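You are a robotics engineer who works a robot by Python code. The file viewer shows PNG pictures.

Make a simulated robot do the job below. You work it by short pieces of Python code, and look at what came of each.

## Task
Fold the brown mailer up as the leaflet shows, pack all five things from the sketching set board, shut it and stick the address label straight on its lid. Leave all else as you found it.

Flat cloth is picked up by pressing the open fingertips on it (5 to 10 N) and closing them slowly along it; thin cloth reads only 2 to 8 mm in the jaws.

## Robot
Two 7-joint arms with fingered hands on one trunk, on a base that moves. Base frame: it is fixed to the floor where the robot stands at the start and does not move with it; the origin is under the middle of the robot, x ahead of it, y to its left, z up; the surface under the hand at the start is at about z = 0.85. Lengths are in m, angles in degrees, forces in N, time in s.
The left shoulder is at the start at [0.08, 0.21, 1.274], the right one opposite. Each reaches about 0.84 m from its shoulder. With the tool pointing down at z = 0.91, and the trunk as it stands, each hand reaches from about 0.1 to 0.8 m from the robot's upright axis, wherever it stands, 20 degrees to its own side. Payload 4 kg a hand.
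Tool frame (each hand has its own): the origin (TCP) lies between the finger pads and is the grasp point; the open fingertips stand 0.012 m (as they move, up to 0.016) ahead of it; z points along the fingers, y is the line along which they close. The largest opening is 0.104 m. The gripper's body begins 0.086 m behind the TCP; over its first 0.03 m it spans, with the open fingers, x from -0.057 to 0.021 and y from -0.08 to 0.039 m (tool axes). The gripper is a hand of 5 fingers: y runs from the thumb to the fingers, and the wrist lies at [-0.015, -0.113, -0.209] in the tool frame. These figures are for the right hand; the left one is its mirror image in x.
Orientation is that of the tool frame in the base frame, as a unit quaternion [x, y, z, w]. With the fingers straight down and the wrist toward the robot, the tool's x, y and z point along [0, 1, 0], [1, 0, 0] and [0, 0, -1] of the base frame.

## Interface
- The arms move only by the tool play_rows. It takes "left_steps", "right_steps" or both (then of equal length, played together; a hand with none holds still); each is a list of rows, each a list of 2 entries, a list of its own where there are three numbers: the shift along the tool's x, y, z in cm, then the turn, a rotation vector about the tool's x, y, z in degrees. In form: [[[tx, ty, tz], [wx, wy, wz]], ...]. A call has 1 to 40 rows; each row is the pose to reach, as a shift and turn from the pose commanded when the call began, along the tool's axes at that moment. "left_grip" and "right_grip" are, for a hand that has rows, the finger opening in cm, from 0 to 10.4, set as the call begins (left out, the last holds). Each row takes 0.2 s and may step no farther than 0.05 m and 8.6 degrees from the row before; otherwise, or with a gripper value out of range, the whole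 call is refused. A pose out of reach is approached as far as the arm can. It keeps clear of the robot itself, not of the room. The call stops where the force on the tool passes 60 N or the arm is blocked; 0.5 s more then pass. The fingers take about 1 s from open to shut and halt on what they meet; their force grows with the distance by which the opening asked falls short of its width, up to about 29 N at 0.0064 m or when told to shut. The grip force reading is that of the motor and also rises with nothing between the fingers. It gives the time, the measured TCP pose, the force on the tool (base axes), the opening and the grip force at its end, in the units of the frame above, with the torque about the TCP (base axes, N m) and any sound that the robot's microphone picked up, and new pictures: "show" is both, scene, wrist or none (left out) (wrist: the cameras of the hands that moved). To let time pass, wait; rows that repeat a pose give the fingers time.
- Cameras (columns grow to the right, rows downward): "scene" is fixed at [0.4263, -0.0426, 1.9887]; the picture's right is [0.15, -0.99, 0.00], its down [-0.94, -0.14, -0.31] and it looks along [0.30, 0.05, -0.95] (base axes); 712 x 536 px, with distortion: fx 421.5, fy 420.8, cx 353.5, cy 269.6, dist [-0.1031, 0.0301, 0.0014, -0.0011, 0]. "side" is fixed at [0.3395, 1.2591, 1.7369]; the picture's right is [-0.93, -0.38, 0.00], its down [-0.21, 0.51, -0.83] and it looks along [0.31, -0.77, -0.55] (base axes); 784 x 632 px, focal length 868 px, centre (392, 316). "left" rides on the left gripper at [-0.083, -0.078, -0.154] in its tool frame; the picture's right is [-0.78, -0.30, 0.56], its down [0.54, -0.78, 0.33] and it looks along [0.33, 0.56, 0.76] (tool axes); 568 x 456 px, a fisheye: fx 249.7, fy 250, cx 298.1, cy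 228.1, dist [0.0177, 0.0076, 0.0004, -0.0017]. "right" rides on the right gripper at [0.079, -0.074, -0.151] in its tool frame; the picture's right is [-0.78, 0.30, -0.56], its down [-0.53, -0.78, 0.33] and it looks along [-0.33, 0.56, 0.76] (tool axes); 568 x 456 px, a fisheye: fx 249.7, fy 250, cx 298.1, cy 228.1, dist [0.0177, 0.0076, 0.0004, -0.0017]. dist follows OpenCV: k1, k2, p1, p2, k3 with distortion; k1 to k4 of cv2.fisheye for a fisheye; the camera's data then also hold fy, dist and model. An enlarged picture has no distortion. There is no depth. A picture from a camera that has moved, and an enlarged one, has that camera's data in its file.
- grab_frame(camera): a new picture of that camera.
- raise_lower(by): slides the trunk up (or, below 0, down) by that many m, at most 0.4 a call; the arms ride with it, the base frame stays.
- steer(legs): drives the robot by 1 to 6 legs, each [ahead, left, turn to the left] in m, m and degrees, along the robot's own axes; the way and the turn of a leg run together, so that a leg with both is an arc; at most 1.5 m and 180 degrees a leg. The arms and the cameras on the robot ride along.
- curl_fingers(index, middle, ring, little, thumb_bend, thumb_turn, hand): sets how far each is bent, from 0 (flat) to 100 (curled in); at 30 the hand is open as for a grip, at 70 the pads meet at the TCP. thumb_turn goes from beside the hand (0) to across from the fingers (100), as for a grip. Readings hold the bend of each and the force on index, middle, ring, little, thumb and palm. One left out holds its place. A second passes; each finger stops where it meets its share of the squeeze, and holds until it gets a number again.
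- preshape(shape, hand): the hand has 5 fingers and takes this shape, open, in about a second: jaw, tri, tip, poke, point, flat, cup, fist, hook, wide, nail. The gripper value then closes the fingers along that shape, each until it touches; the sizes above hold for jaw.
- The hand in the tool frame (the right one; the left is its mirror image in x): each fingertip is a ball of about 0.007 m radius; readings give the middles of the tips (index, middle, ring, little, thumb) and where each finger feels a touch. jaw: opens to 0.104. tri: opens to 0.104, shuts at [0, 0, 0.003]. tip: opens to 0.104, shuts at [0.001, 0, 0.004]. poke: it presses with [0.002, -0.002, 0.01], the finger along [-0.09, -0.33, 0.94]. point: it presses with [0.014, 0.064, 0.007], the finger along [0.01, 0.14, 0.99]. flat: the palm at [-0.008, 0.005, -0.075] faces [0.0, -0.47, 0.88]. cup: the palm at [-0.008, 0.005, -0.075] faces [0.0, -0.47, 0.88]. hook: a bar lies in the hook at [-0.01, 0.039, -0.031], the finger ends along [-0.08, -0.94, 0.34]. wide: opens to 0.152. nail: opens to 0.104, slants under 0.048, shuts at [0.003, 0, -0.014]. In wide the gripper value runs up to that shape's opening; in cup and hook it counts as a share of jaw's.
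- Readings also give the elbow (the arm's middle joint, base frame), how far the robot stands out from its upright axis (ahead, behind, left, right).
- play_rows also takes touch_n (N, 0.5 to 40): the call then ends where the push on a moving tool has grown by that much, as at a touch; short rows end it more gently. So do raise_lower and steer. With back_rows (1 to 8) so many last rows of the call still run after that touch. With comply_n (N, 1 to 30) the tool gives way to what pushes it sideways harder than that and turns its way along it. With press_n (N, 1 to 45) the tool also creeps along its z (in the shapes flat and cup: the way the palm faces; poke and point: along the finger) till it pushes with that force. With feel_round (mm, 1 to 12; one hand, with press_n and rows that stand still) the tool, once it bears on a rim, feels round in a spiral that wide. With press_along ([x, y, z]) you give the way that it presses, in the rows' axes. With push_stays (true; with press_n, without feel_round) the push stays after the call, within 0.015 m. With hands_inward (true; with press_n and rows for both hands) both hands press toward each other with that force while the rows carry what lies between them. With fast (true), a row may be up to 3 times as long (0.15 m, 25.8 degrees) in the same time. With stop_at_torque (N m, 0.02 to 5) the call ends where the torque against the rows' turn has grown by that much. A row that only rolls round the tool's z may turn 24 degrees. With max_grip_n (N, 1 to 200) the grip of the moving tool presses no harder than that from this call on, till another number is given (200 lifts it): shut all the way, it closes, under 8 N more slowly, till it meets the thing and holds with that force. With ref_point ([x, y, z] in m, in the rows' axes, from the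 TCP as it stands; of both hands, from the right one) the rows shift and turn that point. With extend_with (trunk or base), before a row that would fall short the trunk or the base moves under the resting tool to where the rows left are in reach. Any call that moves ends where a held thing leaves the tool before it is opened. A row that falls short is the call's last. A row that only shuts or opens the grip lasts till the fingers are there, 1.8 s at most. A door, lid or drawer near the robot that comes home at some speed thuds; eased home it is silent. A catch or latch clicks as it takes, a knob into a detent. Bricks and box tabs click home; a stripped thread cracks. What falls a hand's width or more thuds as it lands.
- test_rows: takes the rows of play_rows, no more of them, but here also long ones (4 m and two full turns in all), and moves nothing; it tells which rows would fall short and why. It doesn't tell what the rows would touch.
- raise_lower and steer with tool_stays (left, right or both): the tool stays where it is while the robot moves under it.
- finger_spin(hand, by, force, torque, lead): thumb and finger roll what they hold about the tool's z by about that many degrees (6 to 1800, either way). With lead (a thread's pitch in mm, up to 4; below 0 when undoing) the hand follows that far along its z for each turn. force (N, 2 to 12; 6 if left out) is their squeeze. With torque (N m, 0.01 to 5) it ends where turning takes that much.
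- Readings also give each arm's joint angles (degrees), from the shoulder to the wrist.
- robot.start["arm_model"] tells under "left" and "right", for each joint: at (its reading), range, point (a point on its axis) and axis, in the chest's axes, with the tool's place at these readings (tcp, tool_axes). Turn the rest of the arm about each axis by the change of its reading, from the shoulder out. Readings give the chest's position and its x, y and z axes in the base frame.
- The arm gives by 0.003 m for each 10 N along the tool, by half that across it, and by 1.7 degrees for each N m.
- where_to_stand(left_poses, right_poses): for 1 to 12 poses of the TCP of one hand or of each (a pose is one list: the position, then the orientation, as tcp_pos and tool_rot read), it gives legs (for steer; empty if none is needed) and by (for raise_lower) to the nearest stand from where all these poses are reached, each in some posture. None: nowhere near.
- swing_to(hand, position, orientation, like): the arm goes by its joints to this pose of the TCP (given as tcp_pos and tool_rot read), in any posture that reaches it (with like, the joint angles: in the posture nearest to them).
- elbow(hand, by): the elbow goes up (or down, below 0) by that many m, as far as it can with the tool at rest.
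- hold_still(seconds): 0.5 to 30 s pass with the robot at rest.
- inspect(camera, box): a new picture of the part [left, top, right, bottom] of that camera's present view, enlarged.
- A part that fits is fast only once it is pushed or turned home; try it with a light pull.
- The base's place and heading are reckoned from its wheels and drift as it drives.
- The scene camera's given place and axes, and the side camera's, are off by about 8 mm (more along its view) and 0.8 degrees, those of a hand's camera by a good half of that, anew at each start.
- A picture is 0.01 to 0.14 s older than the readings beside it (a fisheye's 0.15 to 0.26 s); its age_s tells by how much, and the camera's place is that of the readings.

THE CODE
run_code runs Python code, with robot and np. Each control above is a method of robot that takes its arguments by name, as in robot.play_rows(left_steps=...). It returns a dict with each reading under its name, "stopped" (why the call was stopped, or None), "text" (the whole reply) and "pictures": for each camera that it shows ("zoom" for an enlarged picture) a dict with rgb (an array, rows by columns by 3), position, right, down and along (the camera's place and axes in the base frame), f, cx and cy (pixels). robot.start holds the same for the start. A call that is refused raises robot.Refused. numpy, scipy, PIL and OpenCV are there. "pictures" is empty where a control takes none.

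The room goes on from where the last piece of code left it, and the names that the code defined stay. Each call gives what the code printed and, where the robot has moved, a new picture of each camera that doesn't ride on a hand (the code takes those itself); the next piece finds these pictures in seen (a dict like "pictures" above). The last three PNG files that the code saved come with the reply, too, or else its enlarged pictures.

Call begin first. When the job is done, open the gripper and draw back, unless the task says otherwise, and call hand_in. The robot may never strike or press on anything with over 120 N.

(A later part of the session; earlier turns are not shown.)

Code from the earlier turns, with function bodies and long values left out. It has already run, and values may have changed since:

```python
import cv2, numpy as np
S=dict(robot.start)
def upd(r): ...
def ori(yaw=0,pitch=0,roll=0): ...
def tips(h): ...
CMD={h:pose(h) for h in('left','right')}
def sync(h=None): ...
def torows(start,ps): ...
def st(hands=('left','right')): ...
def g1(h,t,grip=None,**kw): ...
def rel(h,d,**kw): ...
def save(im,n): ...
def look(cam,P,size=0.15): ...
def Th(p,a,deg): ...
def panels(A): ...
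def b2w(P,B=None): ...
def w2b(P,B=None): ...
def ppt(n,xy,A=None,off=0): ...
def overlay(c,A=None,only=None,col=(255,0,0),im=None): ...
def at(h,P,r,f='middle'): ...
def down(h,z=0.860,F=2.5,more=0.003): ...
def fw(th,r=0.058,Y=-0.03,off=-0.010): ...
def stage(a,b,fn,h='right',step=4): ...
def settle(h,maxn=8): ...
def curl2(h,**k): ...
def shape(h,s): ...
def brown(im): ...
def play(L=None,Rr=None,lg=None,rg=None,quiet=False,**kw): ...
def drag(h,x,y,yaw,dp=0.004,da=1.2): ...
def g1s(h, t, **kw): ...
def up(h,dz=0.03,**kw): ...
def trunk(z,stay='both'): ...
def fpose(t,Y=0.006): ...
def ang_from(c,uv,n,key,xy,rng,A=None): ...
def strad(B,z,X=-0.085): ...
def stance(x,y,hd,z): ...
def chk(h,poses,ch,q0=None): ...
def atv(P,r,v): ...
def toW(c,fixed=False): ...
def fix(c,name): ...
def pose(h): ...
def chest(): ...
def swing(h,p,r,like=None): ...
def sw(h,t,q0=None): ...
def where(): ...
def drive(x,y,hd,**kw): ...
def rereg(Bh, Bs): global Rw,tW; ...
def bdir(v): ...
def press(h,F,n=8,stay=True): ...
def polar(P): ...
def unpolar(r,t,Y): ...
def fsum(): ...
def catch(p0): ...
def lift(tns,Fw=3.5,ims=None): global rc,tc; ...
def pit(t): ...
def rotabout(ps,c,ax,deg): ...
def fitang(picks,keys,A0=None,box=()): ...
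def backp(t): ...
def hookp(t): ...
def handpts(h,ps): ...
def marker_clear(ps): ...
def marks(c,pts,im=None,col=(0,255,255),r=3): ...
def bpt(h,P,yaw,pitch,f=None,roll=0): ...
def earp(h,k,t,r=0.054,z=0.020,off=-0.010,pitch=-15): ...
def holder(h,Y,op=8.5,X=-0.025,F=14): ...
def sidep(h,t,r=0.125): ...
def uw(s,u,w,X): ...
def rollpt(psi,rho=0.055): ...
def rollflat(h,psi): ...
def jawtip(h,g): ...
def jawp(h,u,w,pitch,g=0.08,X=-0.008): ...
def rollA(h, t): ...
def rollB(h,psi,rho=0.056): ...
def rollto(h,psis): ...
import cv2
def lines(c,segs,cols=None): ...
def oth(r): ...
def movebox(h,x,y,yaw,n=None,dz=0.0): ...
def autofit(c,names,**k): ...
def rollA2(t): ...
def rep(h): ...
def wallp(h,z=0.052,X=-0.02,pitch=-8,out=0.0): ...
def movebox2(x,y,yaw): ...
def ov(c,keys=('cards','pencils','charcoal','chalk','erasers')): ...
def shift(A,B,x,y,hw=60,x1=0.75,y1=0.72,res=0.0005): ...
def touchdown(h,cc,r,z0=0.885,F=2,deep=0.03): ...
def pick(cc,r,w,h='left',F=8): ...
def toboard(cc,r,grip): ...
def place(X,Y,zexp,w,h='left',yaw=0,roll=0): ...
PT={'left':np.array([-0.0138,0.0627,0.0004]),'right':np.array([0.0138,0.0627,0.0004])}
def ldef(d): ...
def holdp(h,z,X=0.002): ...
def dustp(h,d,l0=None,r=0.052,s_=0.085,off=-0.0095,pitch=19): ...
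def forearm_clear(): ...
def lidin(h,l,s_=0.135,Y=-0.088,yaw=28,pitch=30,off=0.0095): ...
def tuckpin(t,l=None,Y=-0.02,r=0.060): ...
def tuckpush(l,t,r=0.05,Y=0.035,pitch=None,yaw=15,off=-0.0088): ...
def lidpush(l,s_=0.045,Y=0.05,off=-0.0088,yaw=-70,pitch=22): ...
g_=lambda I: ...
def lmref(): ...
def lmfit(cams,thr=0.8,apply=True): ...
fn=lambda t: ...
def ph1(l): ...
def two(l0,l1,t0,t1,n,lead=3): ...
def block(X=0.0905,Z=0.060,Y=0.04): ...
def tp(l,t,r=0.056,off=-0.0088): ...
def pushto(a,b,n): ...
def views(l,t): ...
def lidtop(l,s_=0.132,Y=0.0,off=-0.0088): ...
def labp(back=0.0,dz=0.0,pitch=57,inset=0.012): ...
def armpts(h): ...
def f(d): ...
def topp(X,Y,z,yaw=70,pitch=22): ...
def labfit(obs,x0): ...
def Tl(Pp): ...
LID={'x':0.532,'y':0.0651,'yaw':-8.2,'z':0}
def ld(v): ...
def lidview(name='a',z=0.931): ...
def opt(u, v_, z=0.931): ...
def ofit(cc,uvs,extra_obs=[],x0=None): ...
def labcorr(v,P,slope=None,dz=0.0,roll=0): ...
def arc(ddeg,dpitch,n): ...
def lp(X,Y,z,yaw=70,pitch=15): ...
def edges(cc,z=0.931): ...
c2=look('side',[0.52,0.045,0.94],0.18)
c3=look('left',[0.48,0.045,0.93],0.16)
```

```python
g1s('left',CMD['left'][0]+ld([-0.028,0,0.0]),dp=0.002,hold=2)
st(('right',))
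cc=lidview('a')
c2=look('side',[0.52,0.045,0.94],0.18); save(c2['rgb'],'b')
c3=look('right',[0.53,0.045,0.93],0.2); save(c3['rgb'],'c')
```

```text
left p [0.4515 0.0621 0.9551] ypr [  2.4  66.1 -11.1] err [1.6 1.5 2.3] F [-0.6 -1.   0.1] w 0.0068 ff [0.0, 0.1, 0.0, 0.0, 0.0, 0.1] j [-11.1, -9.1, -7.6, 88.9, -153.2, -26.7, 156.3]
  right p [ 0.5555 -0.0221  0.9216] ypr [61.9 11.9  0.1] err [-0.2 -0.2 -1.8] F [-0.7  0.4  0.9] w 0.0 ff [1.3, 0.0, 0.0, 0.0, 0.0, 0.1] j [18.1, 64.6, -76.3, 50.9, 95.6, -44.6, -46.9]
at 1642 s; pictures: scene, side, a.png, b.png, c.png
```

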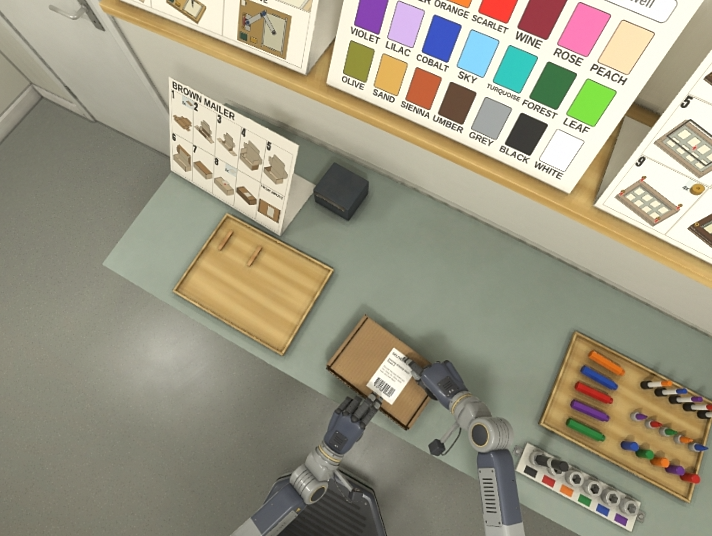

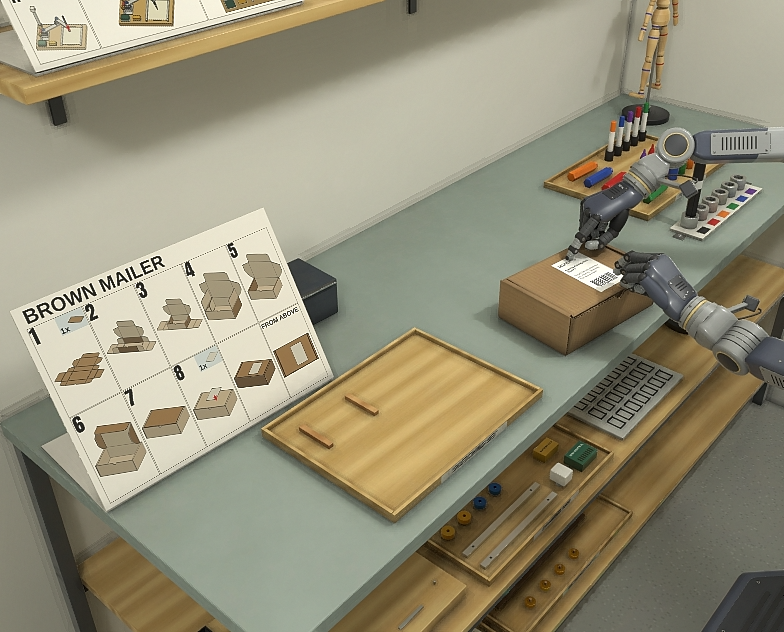

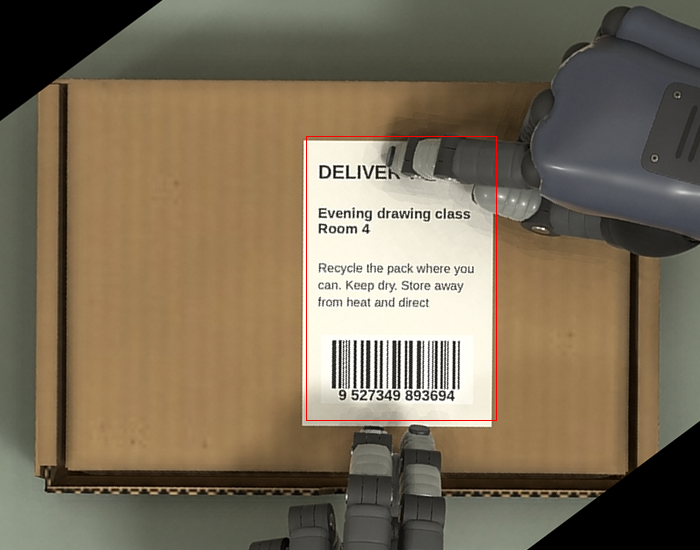

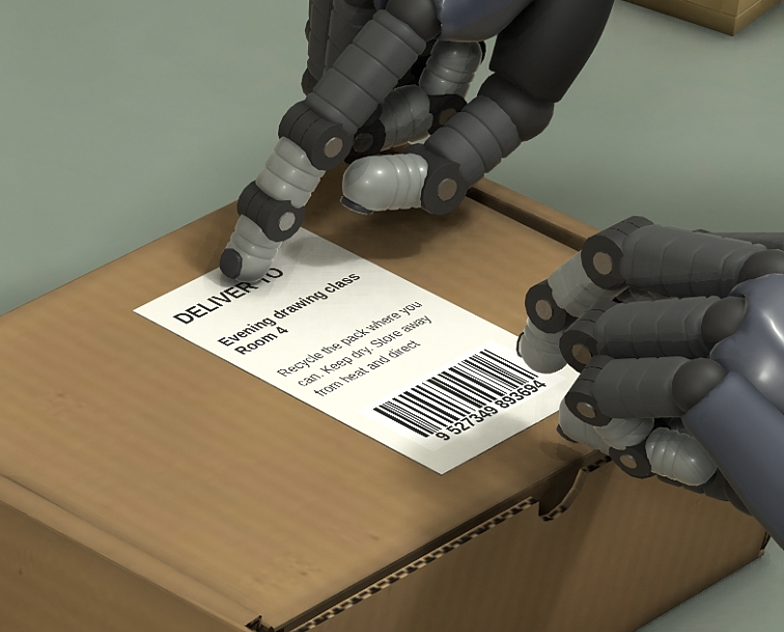

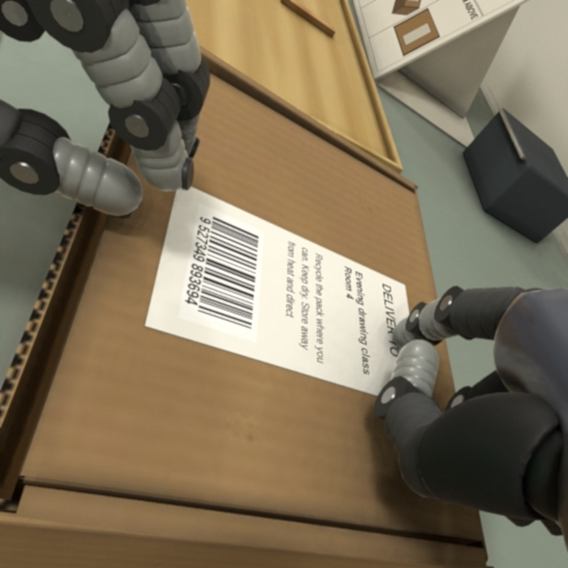

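```python
g1s('left',CMD['left'][0]+ld([-0.05,0.01,0.02]),dp=0.012,quiet=True)
g1s('left',(np.array([0.33,0.22,1.04]),ori(-5,50,0)),dp=0.02,da=4)
press('right',8,n=10,stay=False)
print(w2b(tips('right')[0],LID))
def dab(X,Y,F=8,n=10):
    g1('right',(CMD['right'][0]+[0,0,0.014],CMD['right'][1]),dp=0.005,quiet=True)
    g1('right',lp(X-0.003,Y-0.002,0.944,70,12),dp=0.012,quiet=True)
    g1('right',lp(X-0.003,Y-0.002,0.922,70,12),dp=0.002,touch_n=2,quiet=True)
    z0=tips('right')[0][2]
    press('right',F,n=n,stay=False); print('  at',np.round(w2b(tips('right')[0],LID),4),'touch z',round(z0,4))
dab(-0.003,-0.0195)
cc=lidview('a')
c2=look('side',[0.52,0.045,0.92],0.28); save(c2['rgb'],'b')
```

```text
left p [0.3317 0.2204 1.0415] ypr [-4.8 50.2 -0.3] err [1.7 0.4 1.5] F [ 0.9  0.2 -0.4] w 0.0068 ff [0.0, 0.0, 0.0, 0.0, 0.1, 0.0] j [-22.9, -41.4, 31.9, 131.8, -125.2, 9.1, 146.0]
  right p [ 0.5554 -0.021   0.9203] ypr [61.8 13.   0.2] err [0. 0. 0.] F [ 0.1 -0.8  8.1] w 0.0001 ff [8.1, 0.0, 0.0, 0.1, 0.1, 0.0] j [18.1, 63.7, -75.4, 50.2, 96.3, -44.2, -48.8]
[ 0.0432 -0.0194  0.9349]
  !! resync right [-0.1 -0.6 -5.7] 1.1
  >> stopped in row 8 (right hand): the force on the tool changed by as much as was asked; the commanded pose now lies on the row's line, as far along as the tool got
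  right p [ 0.5071 -0.0157  0.9184] ypr [61.8 13.6 -0.1] err [0. 0. 0.] F [-1.1 -1.8  8.7] w 0.0 ff [8.6, 0.0, 0.1, 0.0, 0.0, 0.0] j [26.1, 60.6, -81.5, 66.0, 87.6, -40.5, -37.1]
  at [-0.0056 -0.0204  0.9329] touch z 0.9363
at 1655 s; pictures: scene, side, a.png, b.png
```

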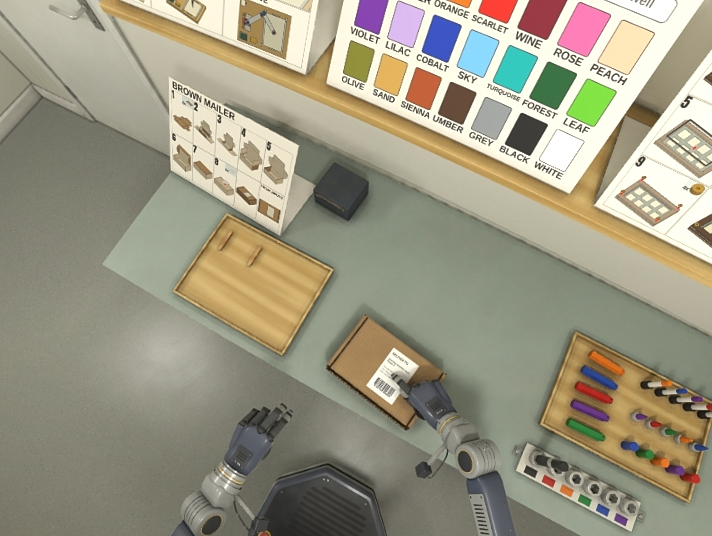

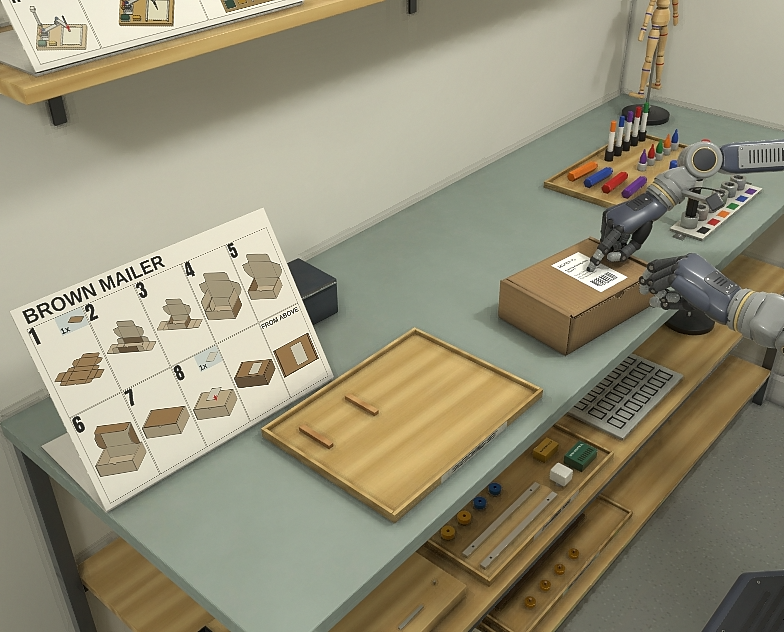

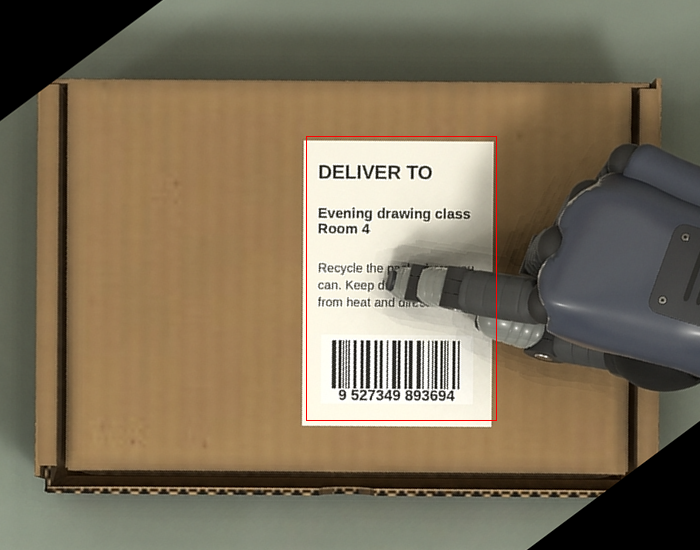

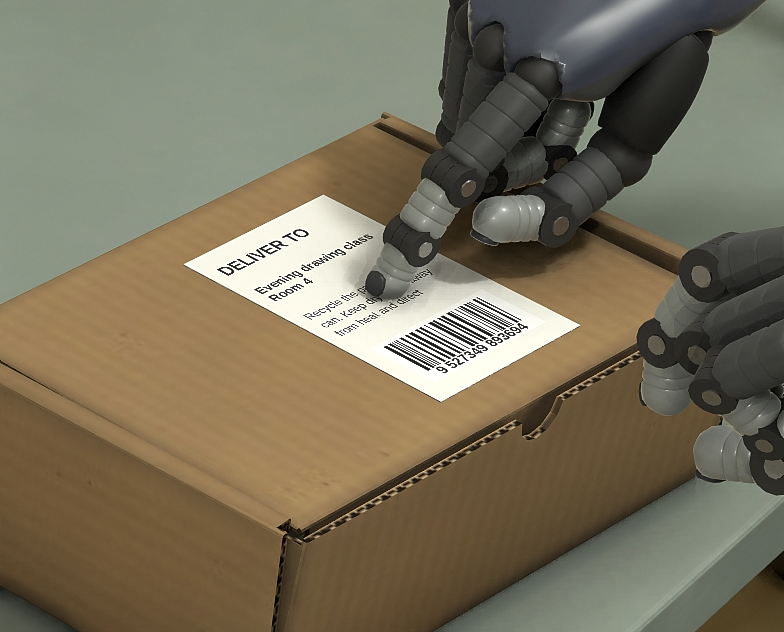

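```python
for X,Y in [(-0.046,-0.0195),(-0.046,0.007),(-0.003,0.007),(0.042,0.007),(0.042,-0.046),(-0.003,-0.046),(-0.046,-0.046)]:
    dab(X,Y,7,7)
g1('right',(CMD['right'][0]+[0,0,0.04],CMD['right'][1]),dp=0.008,quiet=True)
print(forearm_clear())
cc=lidview('a')
c2=look('side',[0.52,0.045,0.90],0.32); save(c2['rgb'],'b')
```

```text
!! resync right [-0.9  0.3 -5.6] 1.3
  >> stopped in row 8 (right hand): the force on the tool changed by as much as was asked; the commanded pose now lies on the row's line, as far along as the tool got
  right p [ 0.465  -0.0104  0.9188] ypr [61.8 12.8 -0. ] err [0. 0. 0.] F [-1.6 -2.3  7.9] w 0.0 ff [6.9, 0.0, 0.0, 0.0, 0.1, 0.0] j [31.3, 59.4, -86.7, 77.3, 78.9, -39.3, -25.7]
  at [-0.0474 -0.0213  0.933 ] touch z 0.9326
  !! resync right [-1.9  0.7 -6.6] 1.1
  >> stopped in row 9 (right hand): the force on the tool changed by as much as was asked; the commanded pose now lies on the row's line, as far along as the tool got
  right p [0.4682 0.0172 0.9165] ypr [61.9 13.2  0.1] err [0. 0. 0.] F [-1.5 -2.4  6. ] w 0.0 ff [6.6, 0.1, 0.0, 0.0, 0.0, 0.1] j [26.3, 59.3, -85.0, 74.8, 76.5, -38.5, -23.0]
  at [-0.0486  0.0051  0.9307] touch z 0.9317
  !! resync right [ 0.3 -0.2 -4.5] 1.0
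  >> stopped in row 8 (right hand): the force on the tool changed by as much as was asked; the commanded pose now lies on the row's line, as far along as the tool got
  right p [0.5103 0.0105 0.9197] ypr [61.8 12.7 -0.1] err [0. 0. 0.] F [-1.5 -0.6  7. ] w 0.0 ff [7.2, 0.1, 0.0, 0.0, 0.1, 0.0] j [21.2, 61.2, -80.1, 63.6, 84.8, -40.3, -33.5]
  at [-0.0061  0.006   0.9342] touch z 0.9362
  !! resync right [-0.8 -0.6 -5.9] 1.1
  >> stopped in row 8 (right hand): the force on the tool changed by as much as was asked; the commanded pose now lies on the row's line, as far along as the tool got
  right p [0.5562 0.0035 0.9202] ypr [61.7 13.2  0.1] err [0. 0. 0.] F [ 0.7 -1.4  6.7] w 0.096 ff [6.2, 0.0, 0.0, 0.0, 0.0, 0.1] j [14.2, 62.4, -71.7, 49.1, 91.7, -43.9, -46.2]
  at [0.0418 0.0058 0.9359] touch z 0.9358
  >> stopped in row 4 (right hand): the force on the tool changed by as much as was asked; the commanded pose now lies on the row's line, as far along as the tool got
  right p [ 0.5465 -0.0487  0.9208] ypr [61.6 11.9 -0.1] err [0. 0. 0.] F [-0.3 -0.4  6. ] w 0.0959 ff [5.7, 0.0, 0.0, 0.0, 0.1, 0.0] j [22.7, 61.6, -72.9, 55.1, 90.7, -47.8, -47.1]
  at [ 0.0392 -0.0468  0.9345] touch z 0.9352
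  !! resync right [-0.8  0.5 -4.6] 1.0
  >> stopped in row 8 (right hand): the force on the tool changed by as much as was asked; the commanded pose now lies on the row's line, as far along as the tool got
  right p [ 0.5024 -0.0417  0.9193] ypr [61.9 13.2  0.1] err [0. 0. 0.] F [-0.9 -1.2  5.5] w 0.0 ff [6.7, 0.0, 0.0, 0.0, 0.0, 0.1] j [29.9, 57.5, -77.2, 68.3, 84.6, -45.6, -39.5]
  at [-0.0064 -0.0471  0.9342] touch z 0.9347
  !! resync right [-1.2 -1.5 -5. ] 0.9
  >> stopped in row 8 (right hand): the force on the tool changed by as much as was asked; the commanded pose now lies on the row's line, as far along as the tool got
  right p [ 0.4606 -0.0355  0.9194] ypr [61.4 12.8  0.2] err [0. 0. 0.] F [-0.3 -1.   6.7] w 0.0 ff [6.5, 0.0, 0.0, 0.0, 0.1, 0.0] j [35.5, 55.0, -82.1, 79.0, 77.4, -44.6, -30.6]
  at [-0.0478 -0.0463  0.9339] touch z 0.9342
  !! resync right [-0.2  0.7 -5.9] 1.1
0.189
at 1699 s; pictures: scene, side, a.png, b.png
```

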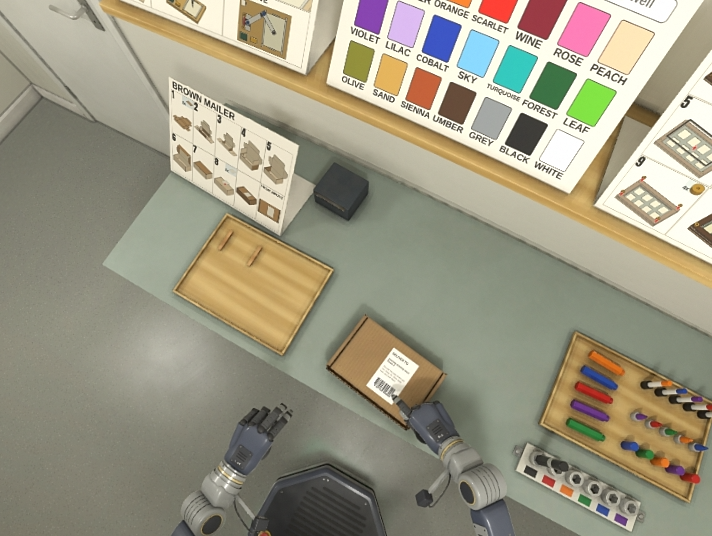

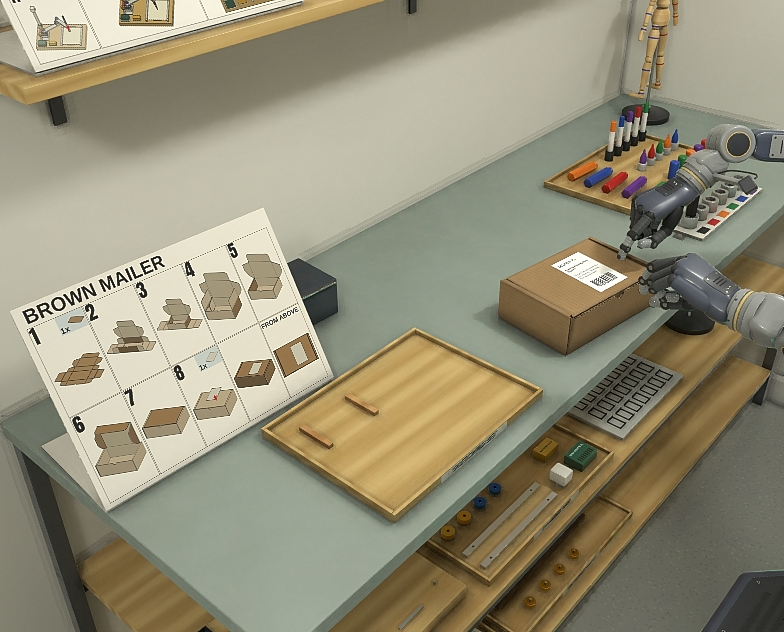

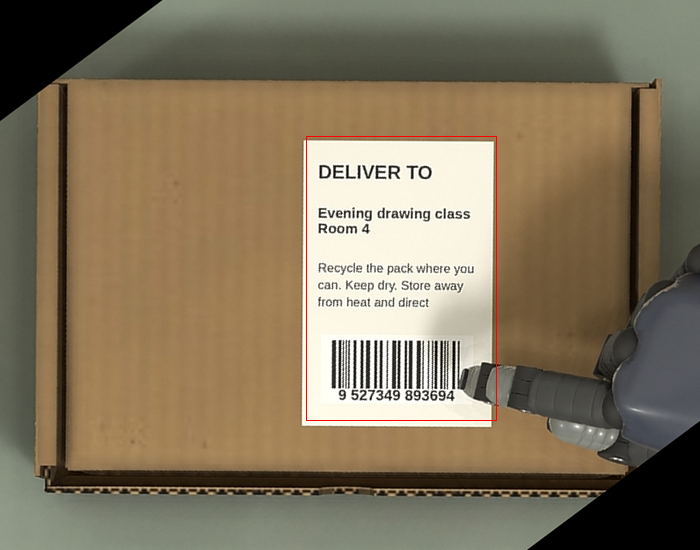

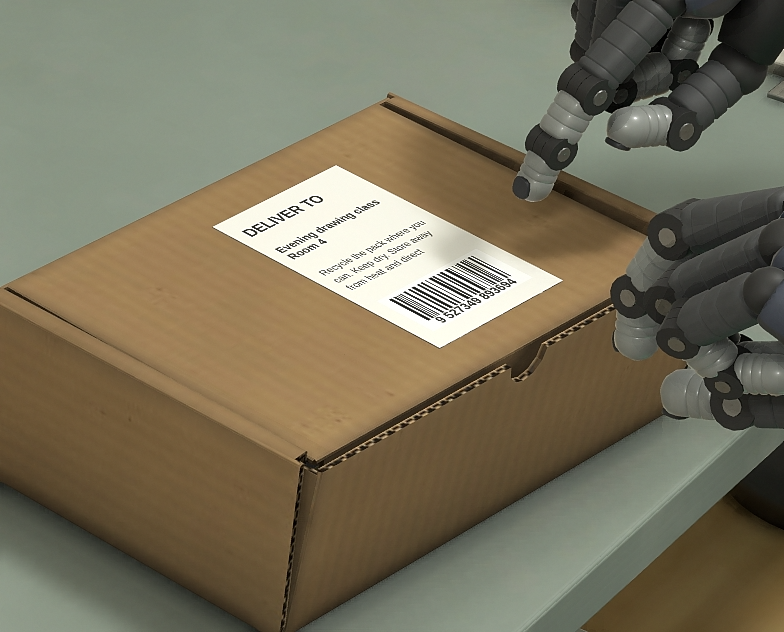

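```python
cA=look('scene',[0.53,0.065,0.93],0.36)
g1('right',lp(-0.02,-0.0215,0.95,70,12),dp=0.012,quiet=True)
g1('right',lp(-0.02,-0.0215,0.922,70,12),dp=0.002,touch_n=1.5,quiet=True)
press('right',2,n=4,stay=False)
p0,r0=CMD['right']; d=r0.inv().apply([0,0,-1.])
play(Rr=[(p0+ld([0.001*k,0,0]),r0) for k in range(1,9)]+[(p0+ld([0.008,0,0]),r0)]*2,press_n=2,press_along=[float(x) for x in d])
print(w2b(tips('right')[0],LID))
cc=lidview('a')
```

```text
>> stopped in row 11 (right hand): the force on the tool changed by as much as was asked; the commanded pose now lies on the row's line, as far along as the tool got
  right p [ 0.4928 -0.0133  0.921 ] ypr [61.8 12.5 -0.3] err [0. 0. 0.] F [ 0.4 -0.3  1.1] w 0.0959 ff [1.8, 0.0, 0.1, 0.1, 0.1, 0.1] j [27.1, 57.6, -78.2, 70.5, 79.3, -44.1, -32.2]
  right p [ 0.5008 -0.0144  0.9207] ypr [62.  12.4 -0.4] err [0. 0. 0.] F [-1.1  0.7  1.5] w 0.0 ff [2.7, 0.0, 0.1, 0.0, 0.0, 0.1] j [26.0, 58.0, -77.2, 68.2, 80.8, -44.5, -34.4]
[-0.0112 -0.0211  0.9344]
at 1707 s; pictures: scene, side, a.png
```

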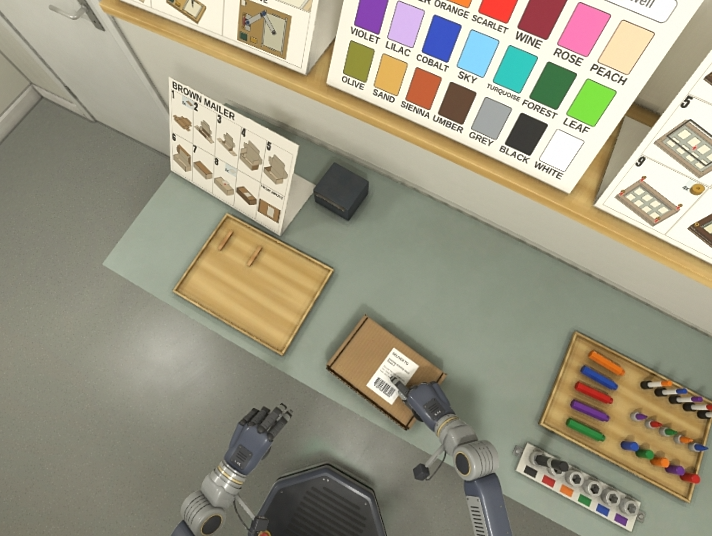

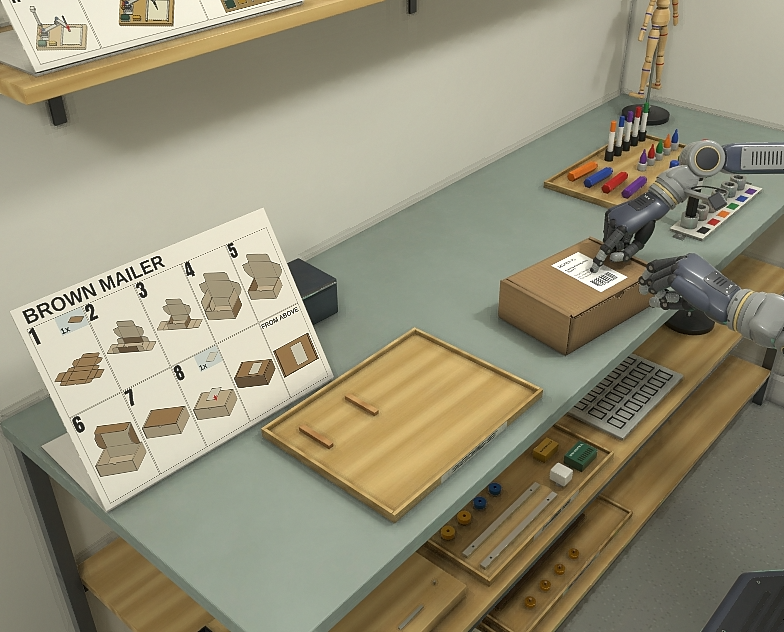

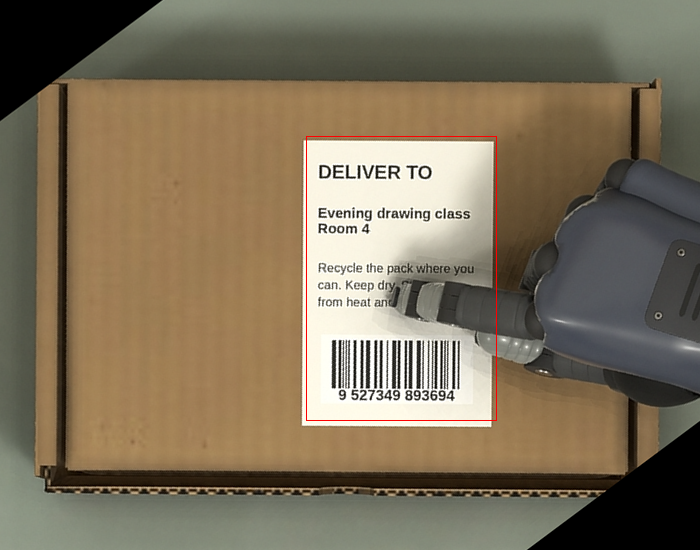

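```python
press('right',6,n=5,stay=True)
shape('left','point')
print(S['left_fingertips'],PT['left'])
def fp(X,Y=0.045,z=0.916,pitch=40): return at('left',b2w([X,Y,z],LID),ori(LID['yaw'],pitch),np.array(S['left_fingertips'][0]))
pre=fp(-0.125,z=0.96); a=fp(-0.105); b=fp(-0.085)
r=robot.test_rows(left_steps=torows(CMD['left'],[pre,a,b])); print(r['text'][:200])
print(pre[0],a[0],b[0])
```

```text
right p [ 0.5002 -0.0147  0.9193] ypr [62.1 12.9 -0.4] err [0. 0. 0.] F [-2.9 -2.3  4.9] w 0.096 ff [4.9, 0.0, 0.0, 0.0, 0.1, 0.0] j [25.9, 57.6, -76.9, 67.8, 81.3, -44.2, -35.4]
left [29.0, 100.0, 100.0, 100.0, 98.0, 87.0] [[-0.0131, 0.0629, -0.0003], [0.0092, -0.0078, -0.0577], [0.0255, -0.01, -0.063], [0.0367, -0.0092, -0.0672], [-0.0184, 0.0312, -0.0268]]
[[-0.0131, 0.0629, -0.0003], [0.0092, -0.0078, -0.0577], [0.0255, -0.01, -0.063], [0.0367, -0.0092, -0.0672], [-0.0184, 0.0312, -0.0268]] [-0.0138  0.0627  0.0004]
every row is in reach
left fingertips at the last pose, as now bent (base frame): [[0.468, -0.044, 0.918], [0.399, 0.021, 0.917], [0.402, 0.037, 0.919], [0.406, 0.048, 0.922], [0.429, -0.027, 0.918]]
[0.3691 0.1473 0.9193] [0.3889 0.1444 0.8753] [0.4087 0.1416 0.8753]
at 1711 s; pictures: scene, side
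```

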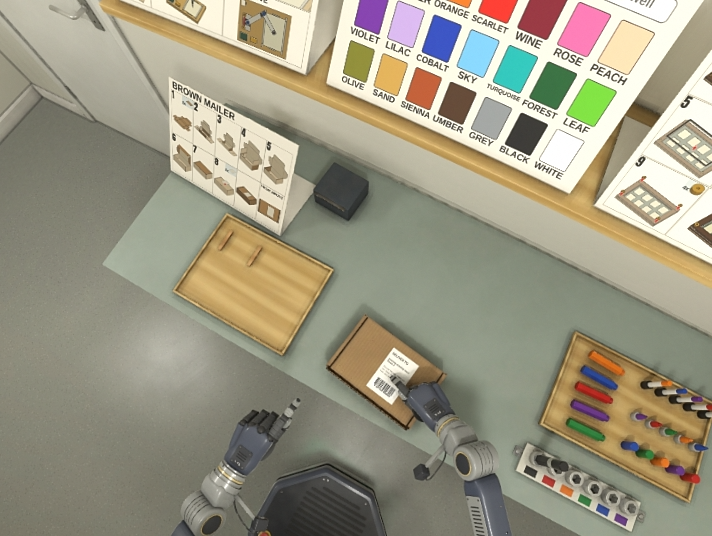

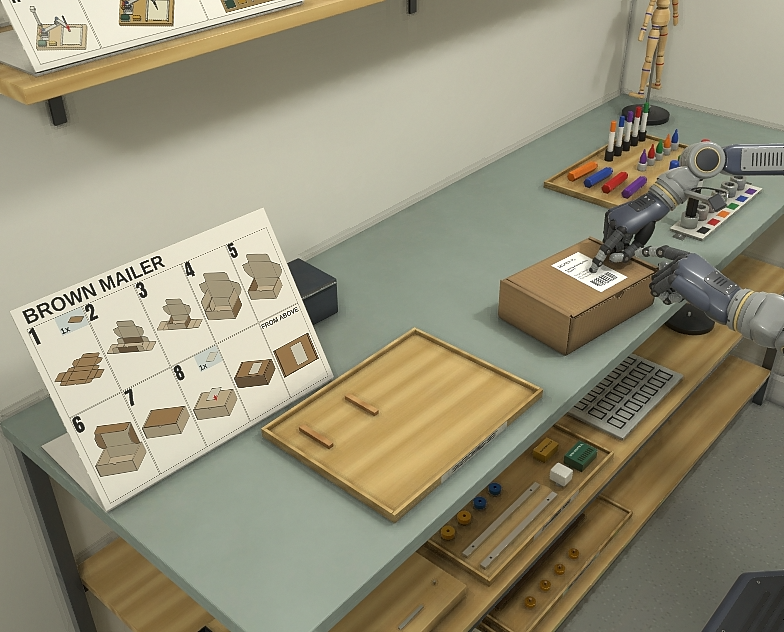

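```python
g1('left',pre,dp=0.02,da=4,touch_n=6)
g1('left',a,dp=0.008,touch_n=4)
print(w2b(tips('left')[0],LID))
g1('left',fp(-0.083),dp=0.0012,touch_n=3)
print(w2b(tips('left')[0],LID))
cc=lidview('a')
c2=look('side',[0.48,0.08,0.90],0.22); save(c2['rgb'],'b')
```

```text
left p [0.3701 0.148  0.9205] ypr [-8.1 40.1  0. ] err [1.1 0.7 1.2] F [-0.8 -0.1 -0.3] w 0.0 ff [0.0, 0.1, 0.0, 0.0, 0.0, 0.0] j [-0.2, -25.6, 1.3, 113.7, -141.8, 13.8, 141.2]
  left p [0.391  0.1445 0.8773] ypr [-8.  40.1 -0.2] err [2.1 0.1 2. ] F [-0.1 -0.4  0.1] w 0.0 ff [0.0, 0.1, 0.0, 0.0, 0.0, 0.0] j [-9.6, -21.3, 6.6, 103.0, -134.1, 6.5, 135.7]
[-0.103   0.0456  0.9181]
  >> stopped in row 14 (left hand): the force on the tool changed by as much as was asked; the commanded pose now lies on the row's line, as far along as the tool got
  left p [0.4022 0.1418 0.8775] ypr [-8.  40.1 -0.2] err [0. 0. 0.] F [-1.8  0.6 -0.5] w 0.096 ff [3.6, 0.0, 0.1, 0.1, 0.1, 0.0] j [-7.2, -18.6, 5.0, 101.4, -135.0, 7.8, 135.7]
[-0.0915  0.0445  0.9183]
at 1723 s; pictures: scene, side, a.png, b.png
```

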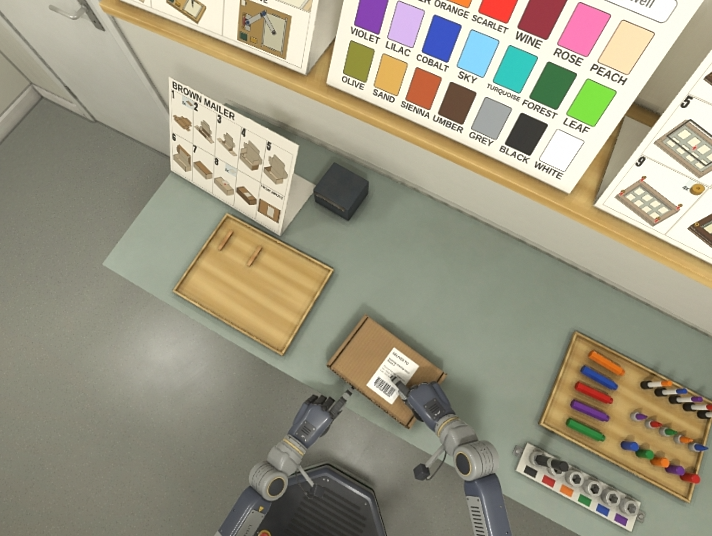

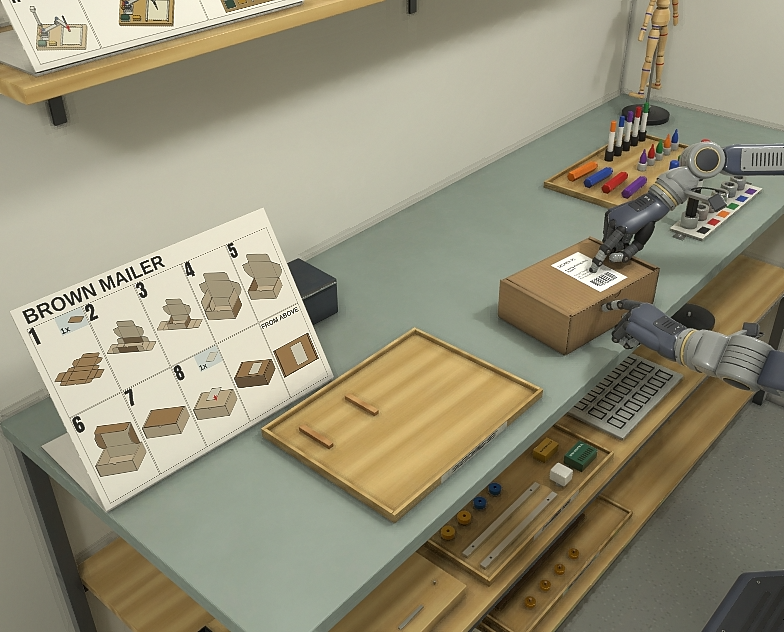

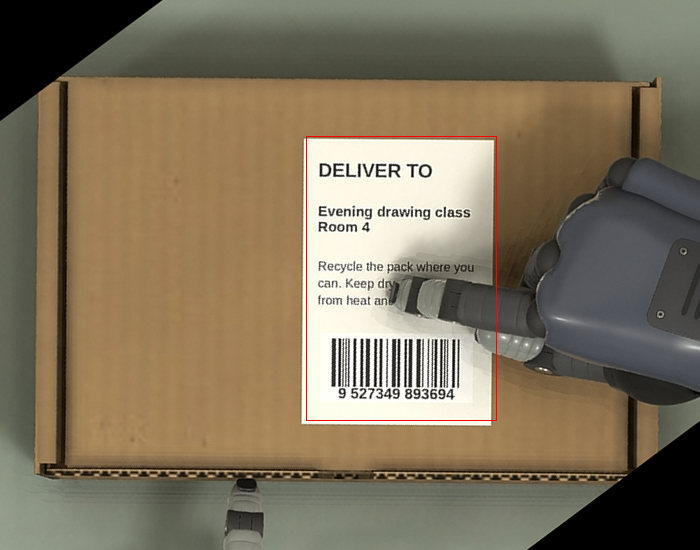

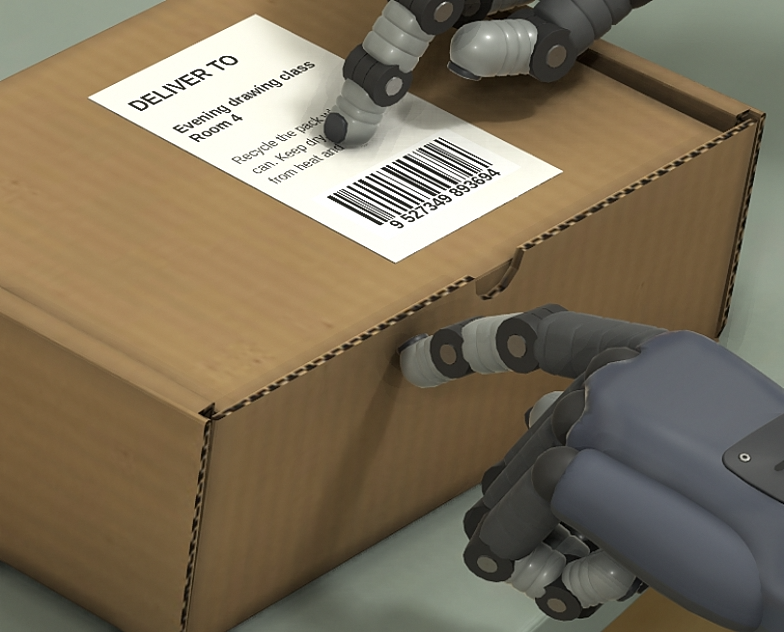

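```python
upd(robot.hold_still(seconds=2))
g1('left',a,dp=0.002,quiet=True)
g1('left',pre,dp=0.012,quiet=True)
g1('left',(np.array([0.30,0.25,1.05]),ori(0,35,0)),dp=0.025,da=4)
sync('right')
g1('right',(CMD['right'][0]+[0,0,0.07],CMD['right'][1]),dp=0.01,quiet=True)
mid=(np.array([0.42,-0.2,1.06]),CMD['right'][1])
g1('right',mid,dp=0.025,quiet=True); print(forearm_clear())
g1('right',(np.array([0.31,-0.27,1.06]),ori(40,9,0)),dp=0.025,da=4); print(forearm_clear())
upd(robot.hold_still(seconds=4))
cc=lidview('a')
c2=look('side',[0.52,0.06,0.89],0.34); save(c2['rgb'],'b')
```

```text
left p [0.3026 0.2516 1.0504] ypr [-0.3 35.2 -0.2] err [2.6 1.6 0.4] F [-0.3  0.2 -0.8] w 0.0 ff [0.1, 0.0, 0.1, 0.0, 0.0, 0.1] j [13.8, -24.4, 21.7, 141.8, -135.2, 54.1, 148.4]
0.222
  right p [ 0.3115 -0.2691  1.0626] ypr [40.4  8.2 -0.4] err [1.5 0.9 2.6] F [-0.2  0.6 -0.6] w 0.0959 ff [0.1, 0.1, 0.0, 0.0, 0.1, 0.1] j [90.3, 62.2, -74.8, 121.7, 84.6, -72.7, -16.4]
0.333
at 1740 s; pictures: scene, side, a.png, b.png
```

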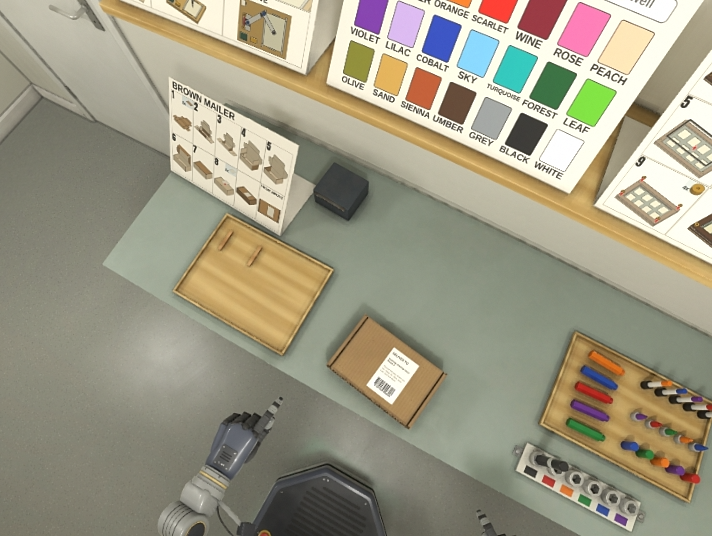

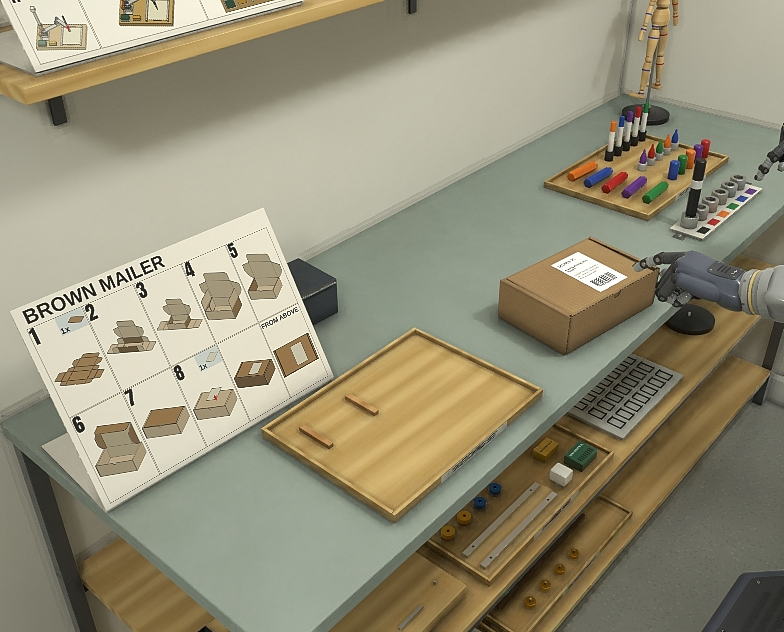

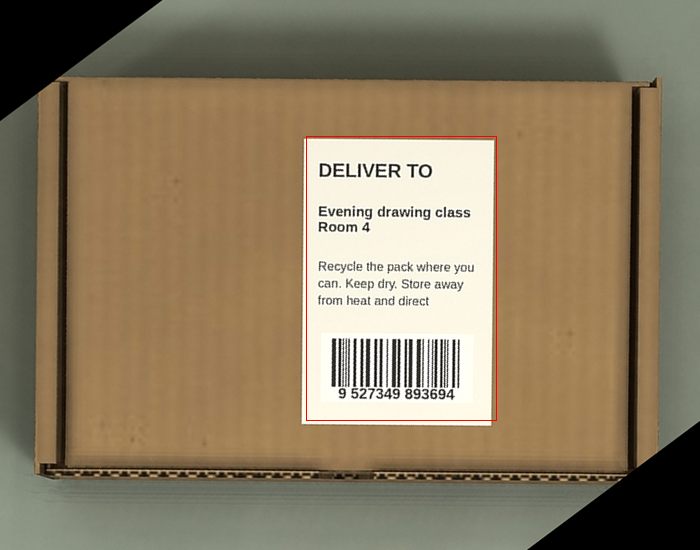

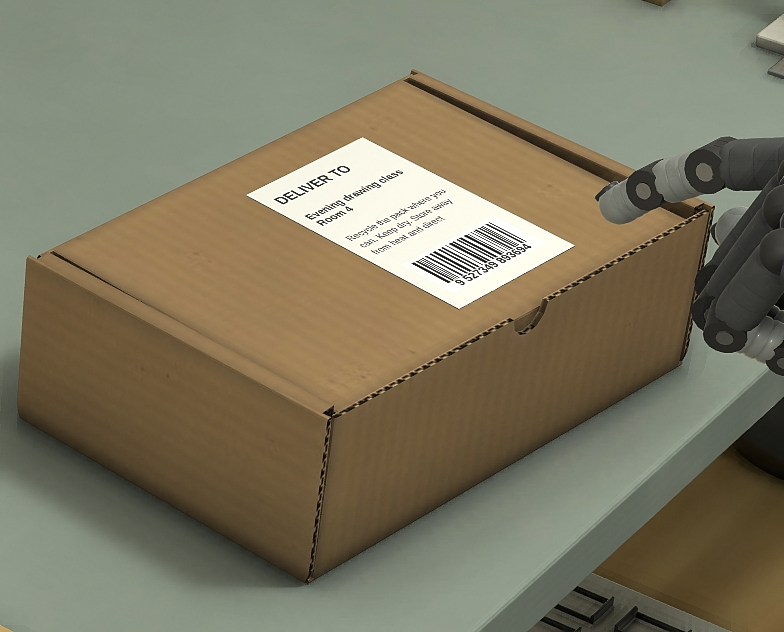

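```python
shape('left','jaw'); shape('right','jaw')
play(L=[CMD['left']]*5,Rr=[CMD['right']]*5,lg=9,rg=9,max_grip_n=200)
upd(robot.hold_still(seconds=5))
for cam,n in(('scene','a'),('side','b')):
    s0=robot.start['pictures'][cam]['rgb']; s1=robot.grab_frame(camera=cam)['pictures'][cam]['rgb']
    d=np.clip(np.abs(cv2.GaussianBlur(s0,(0,0),1).astype(int)-cv2.GaussianBlur(s1,(0,0),1).astype(int))*3,0,255).astype(np.uint8)
    save(np.hstack([s0,d]),n)
c2=look('side',[0.52,0.06,0.89],0.34); save(c2['rgb'],'c')
```

```text
left [31.0, 30.0, 30.0, 30.0, 30.0, 97.0] [[-0.0056, 0.0582, 0.0035], [0.0116, 0.0586, 0.0042], [0.0287, 0.0589, 0.0013], [0.0434, 0.0574, -0.0191], [0.0, -0.0599, 0.0018]]
right [31.0, 30.0, 30.0, 31.0, 30.0, 97.0] [[0.0062, 0.0596, 0.0013], [-0.0108, 0.0591, 0.0041], [-0.027, 0.0587, 0.0007], [-0.0434, 0.0571, -0.0183], [-0.0003, -0.0577, 0.0012]]
  left p [0.3017 0.25   1.0505] ypr [ 0.1 35.1 -0.2] err [1.7 0.  0.5] F [-0.1 -0.4  0.3] w 0.0901 ff [0.1, 0.0, 0.1, 0.0, 0.0, 0.0] j [13.1, -24.8, 21.9, 142.1, -136.3, 53.6, 149.5]
  right p [ 0.3126 -0.2694  1.0619] ypr [40.3  8.3 -0.3] err [2.6 0.6 1.9] F [-0.   0.4 -0.7] w 0.0904 ff [0.0, 0.0, 0.0, 0.1, 0.0, 0.1] j [90.2, 62.2, -74.8, 121.7, 84.6, -72.7, -16.3]
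at 1752 s; pictures: scene, side, a.png, b.png, c.png
```

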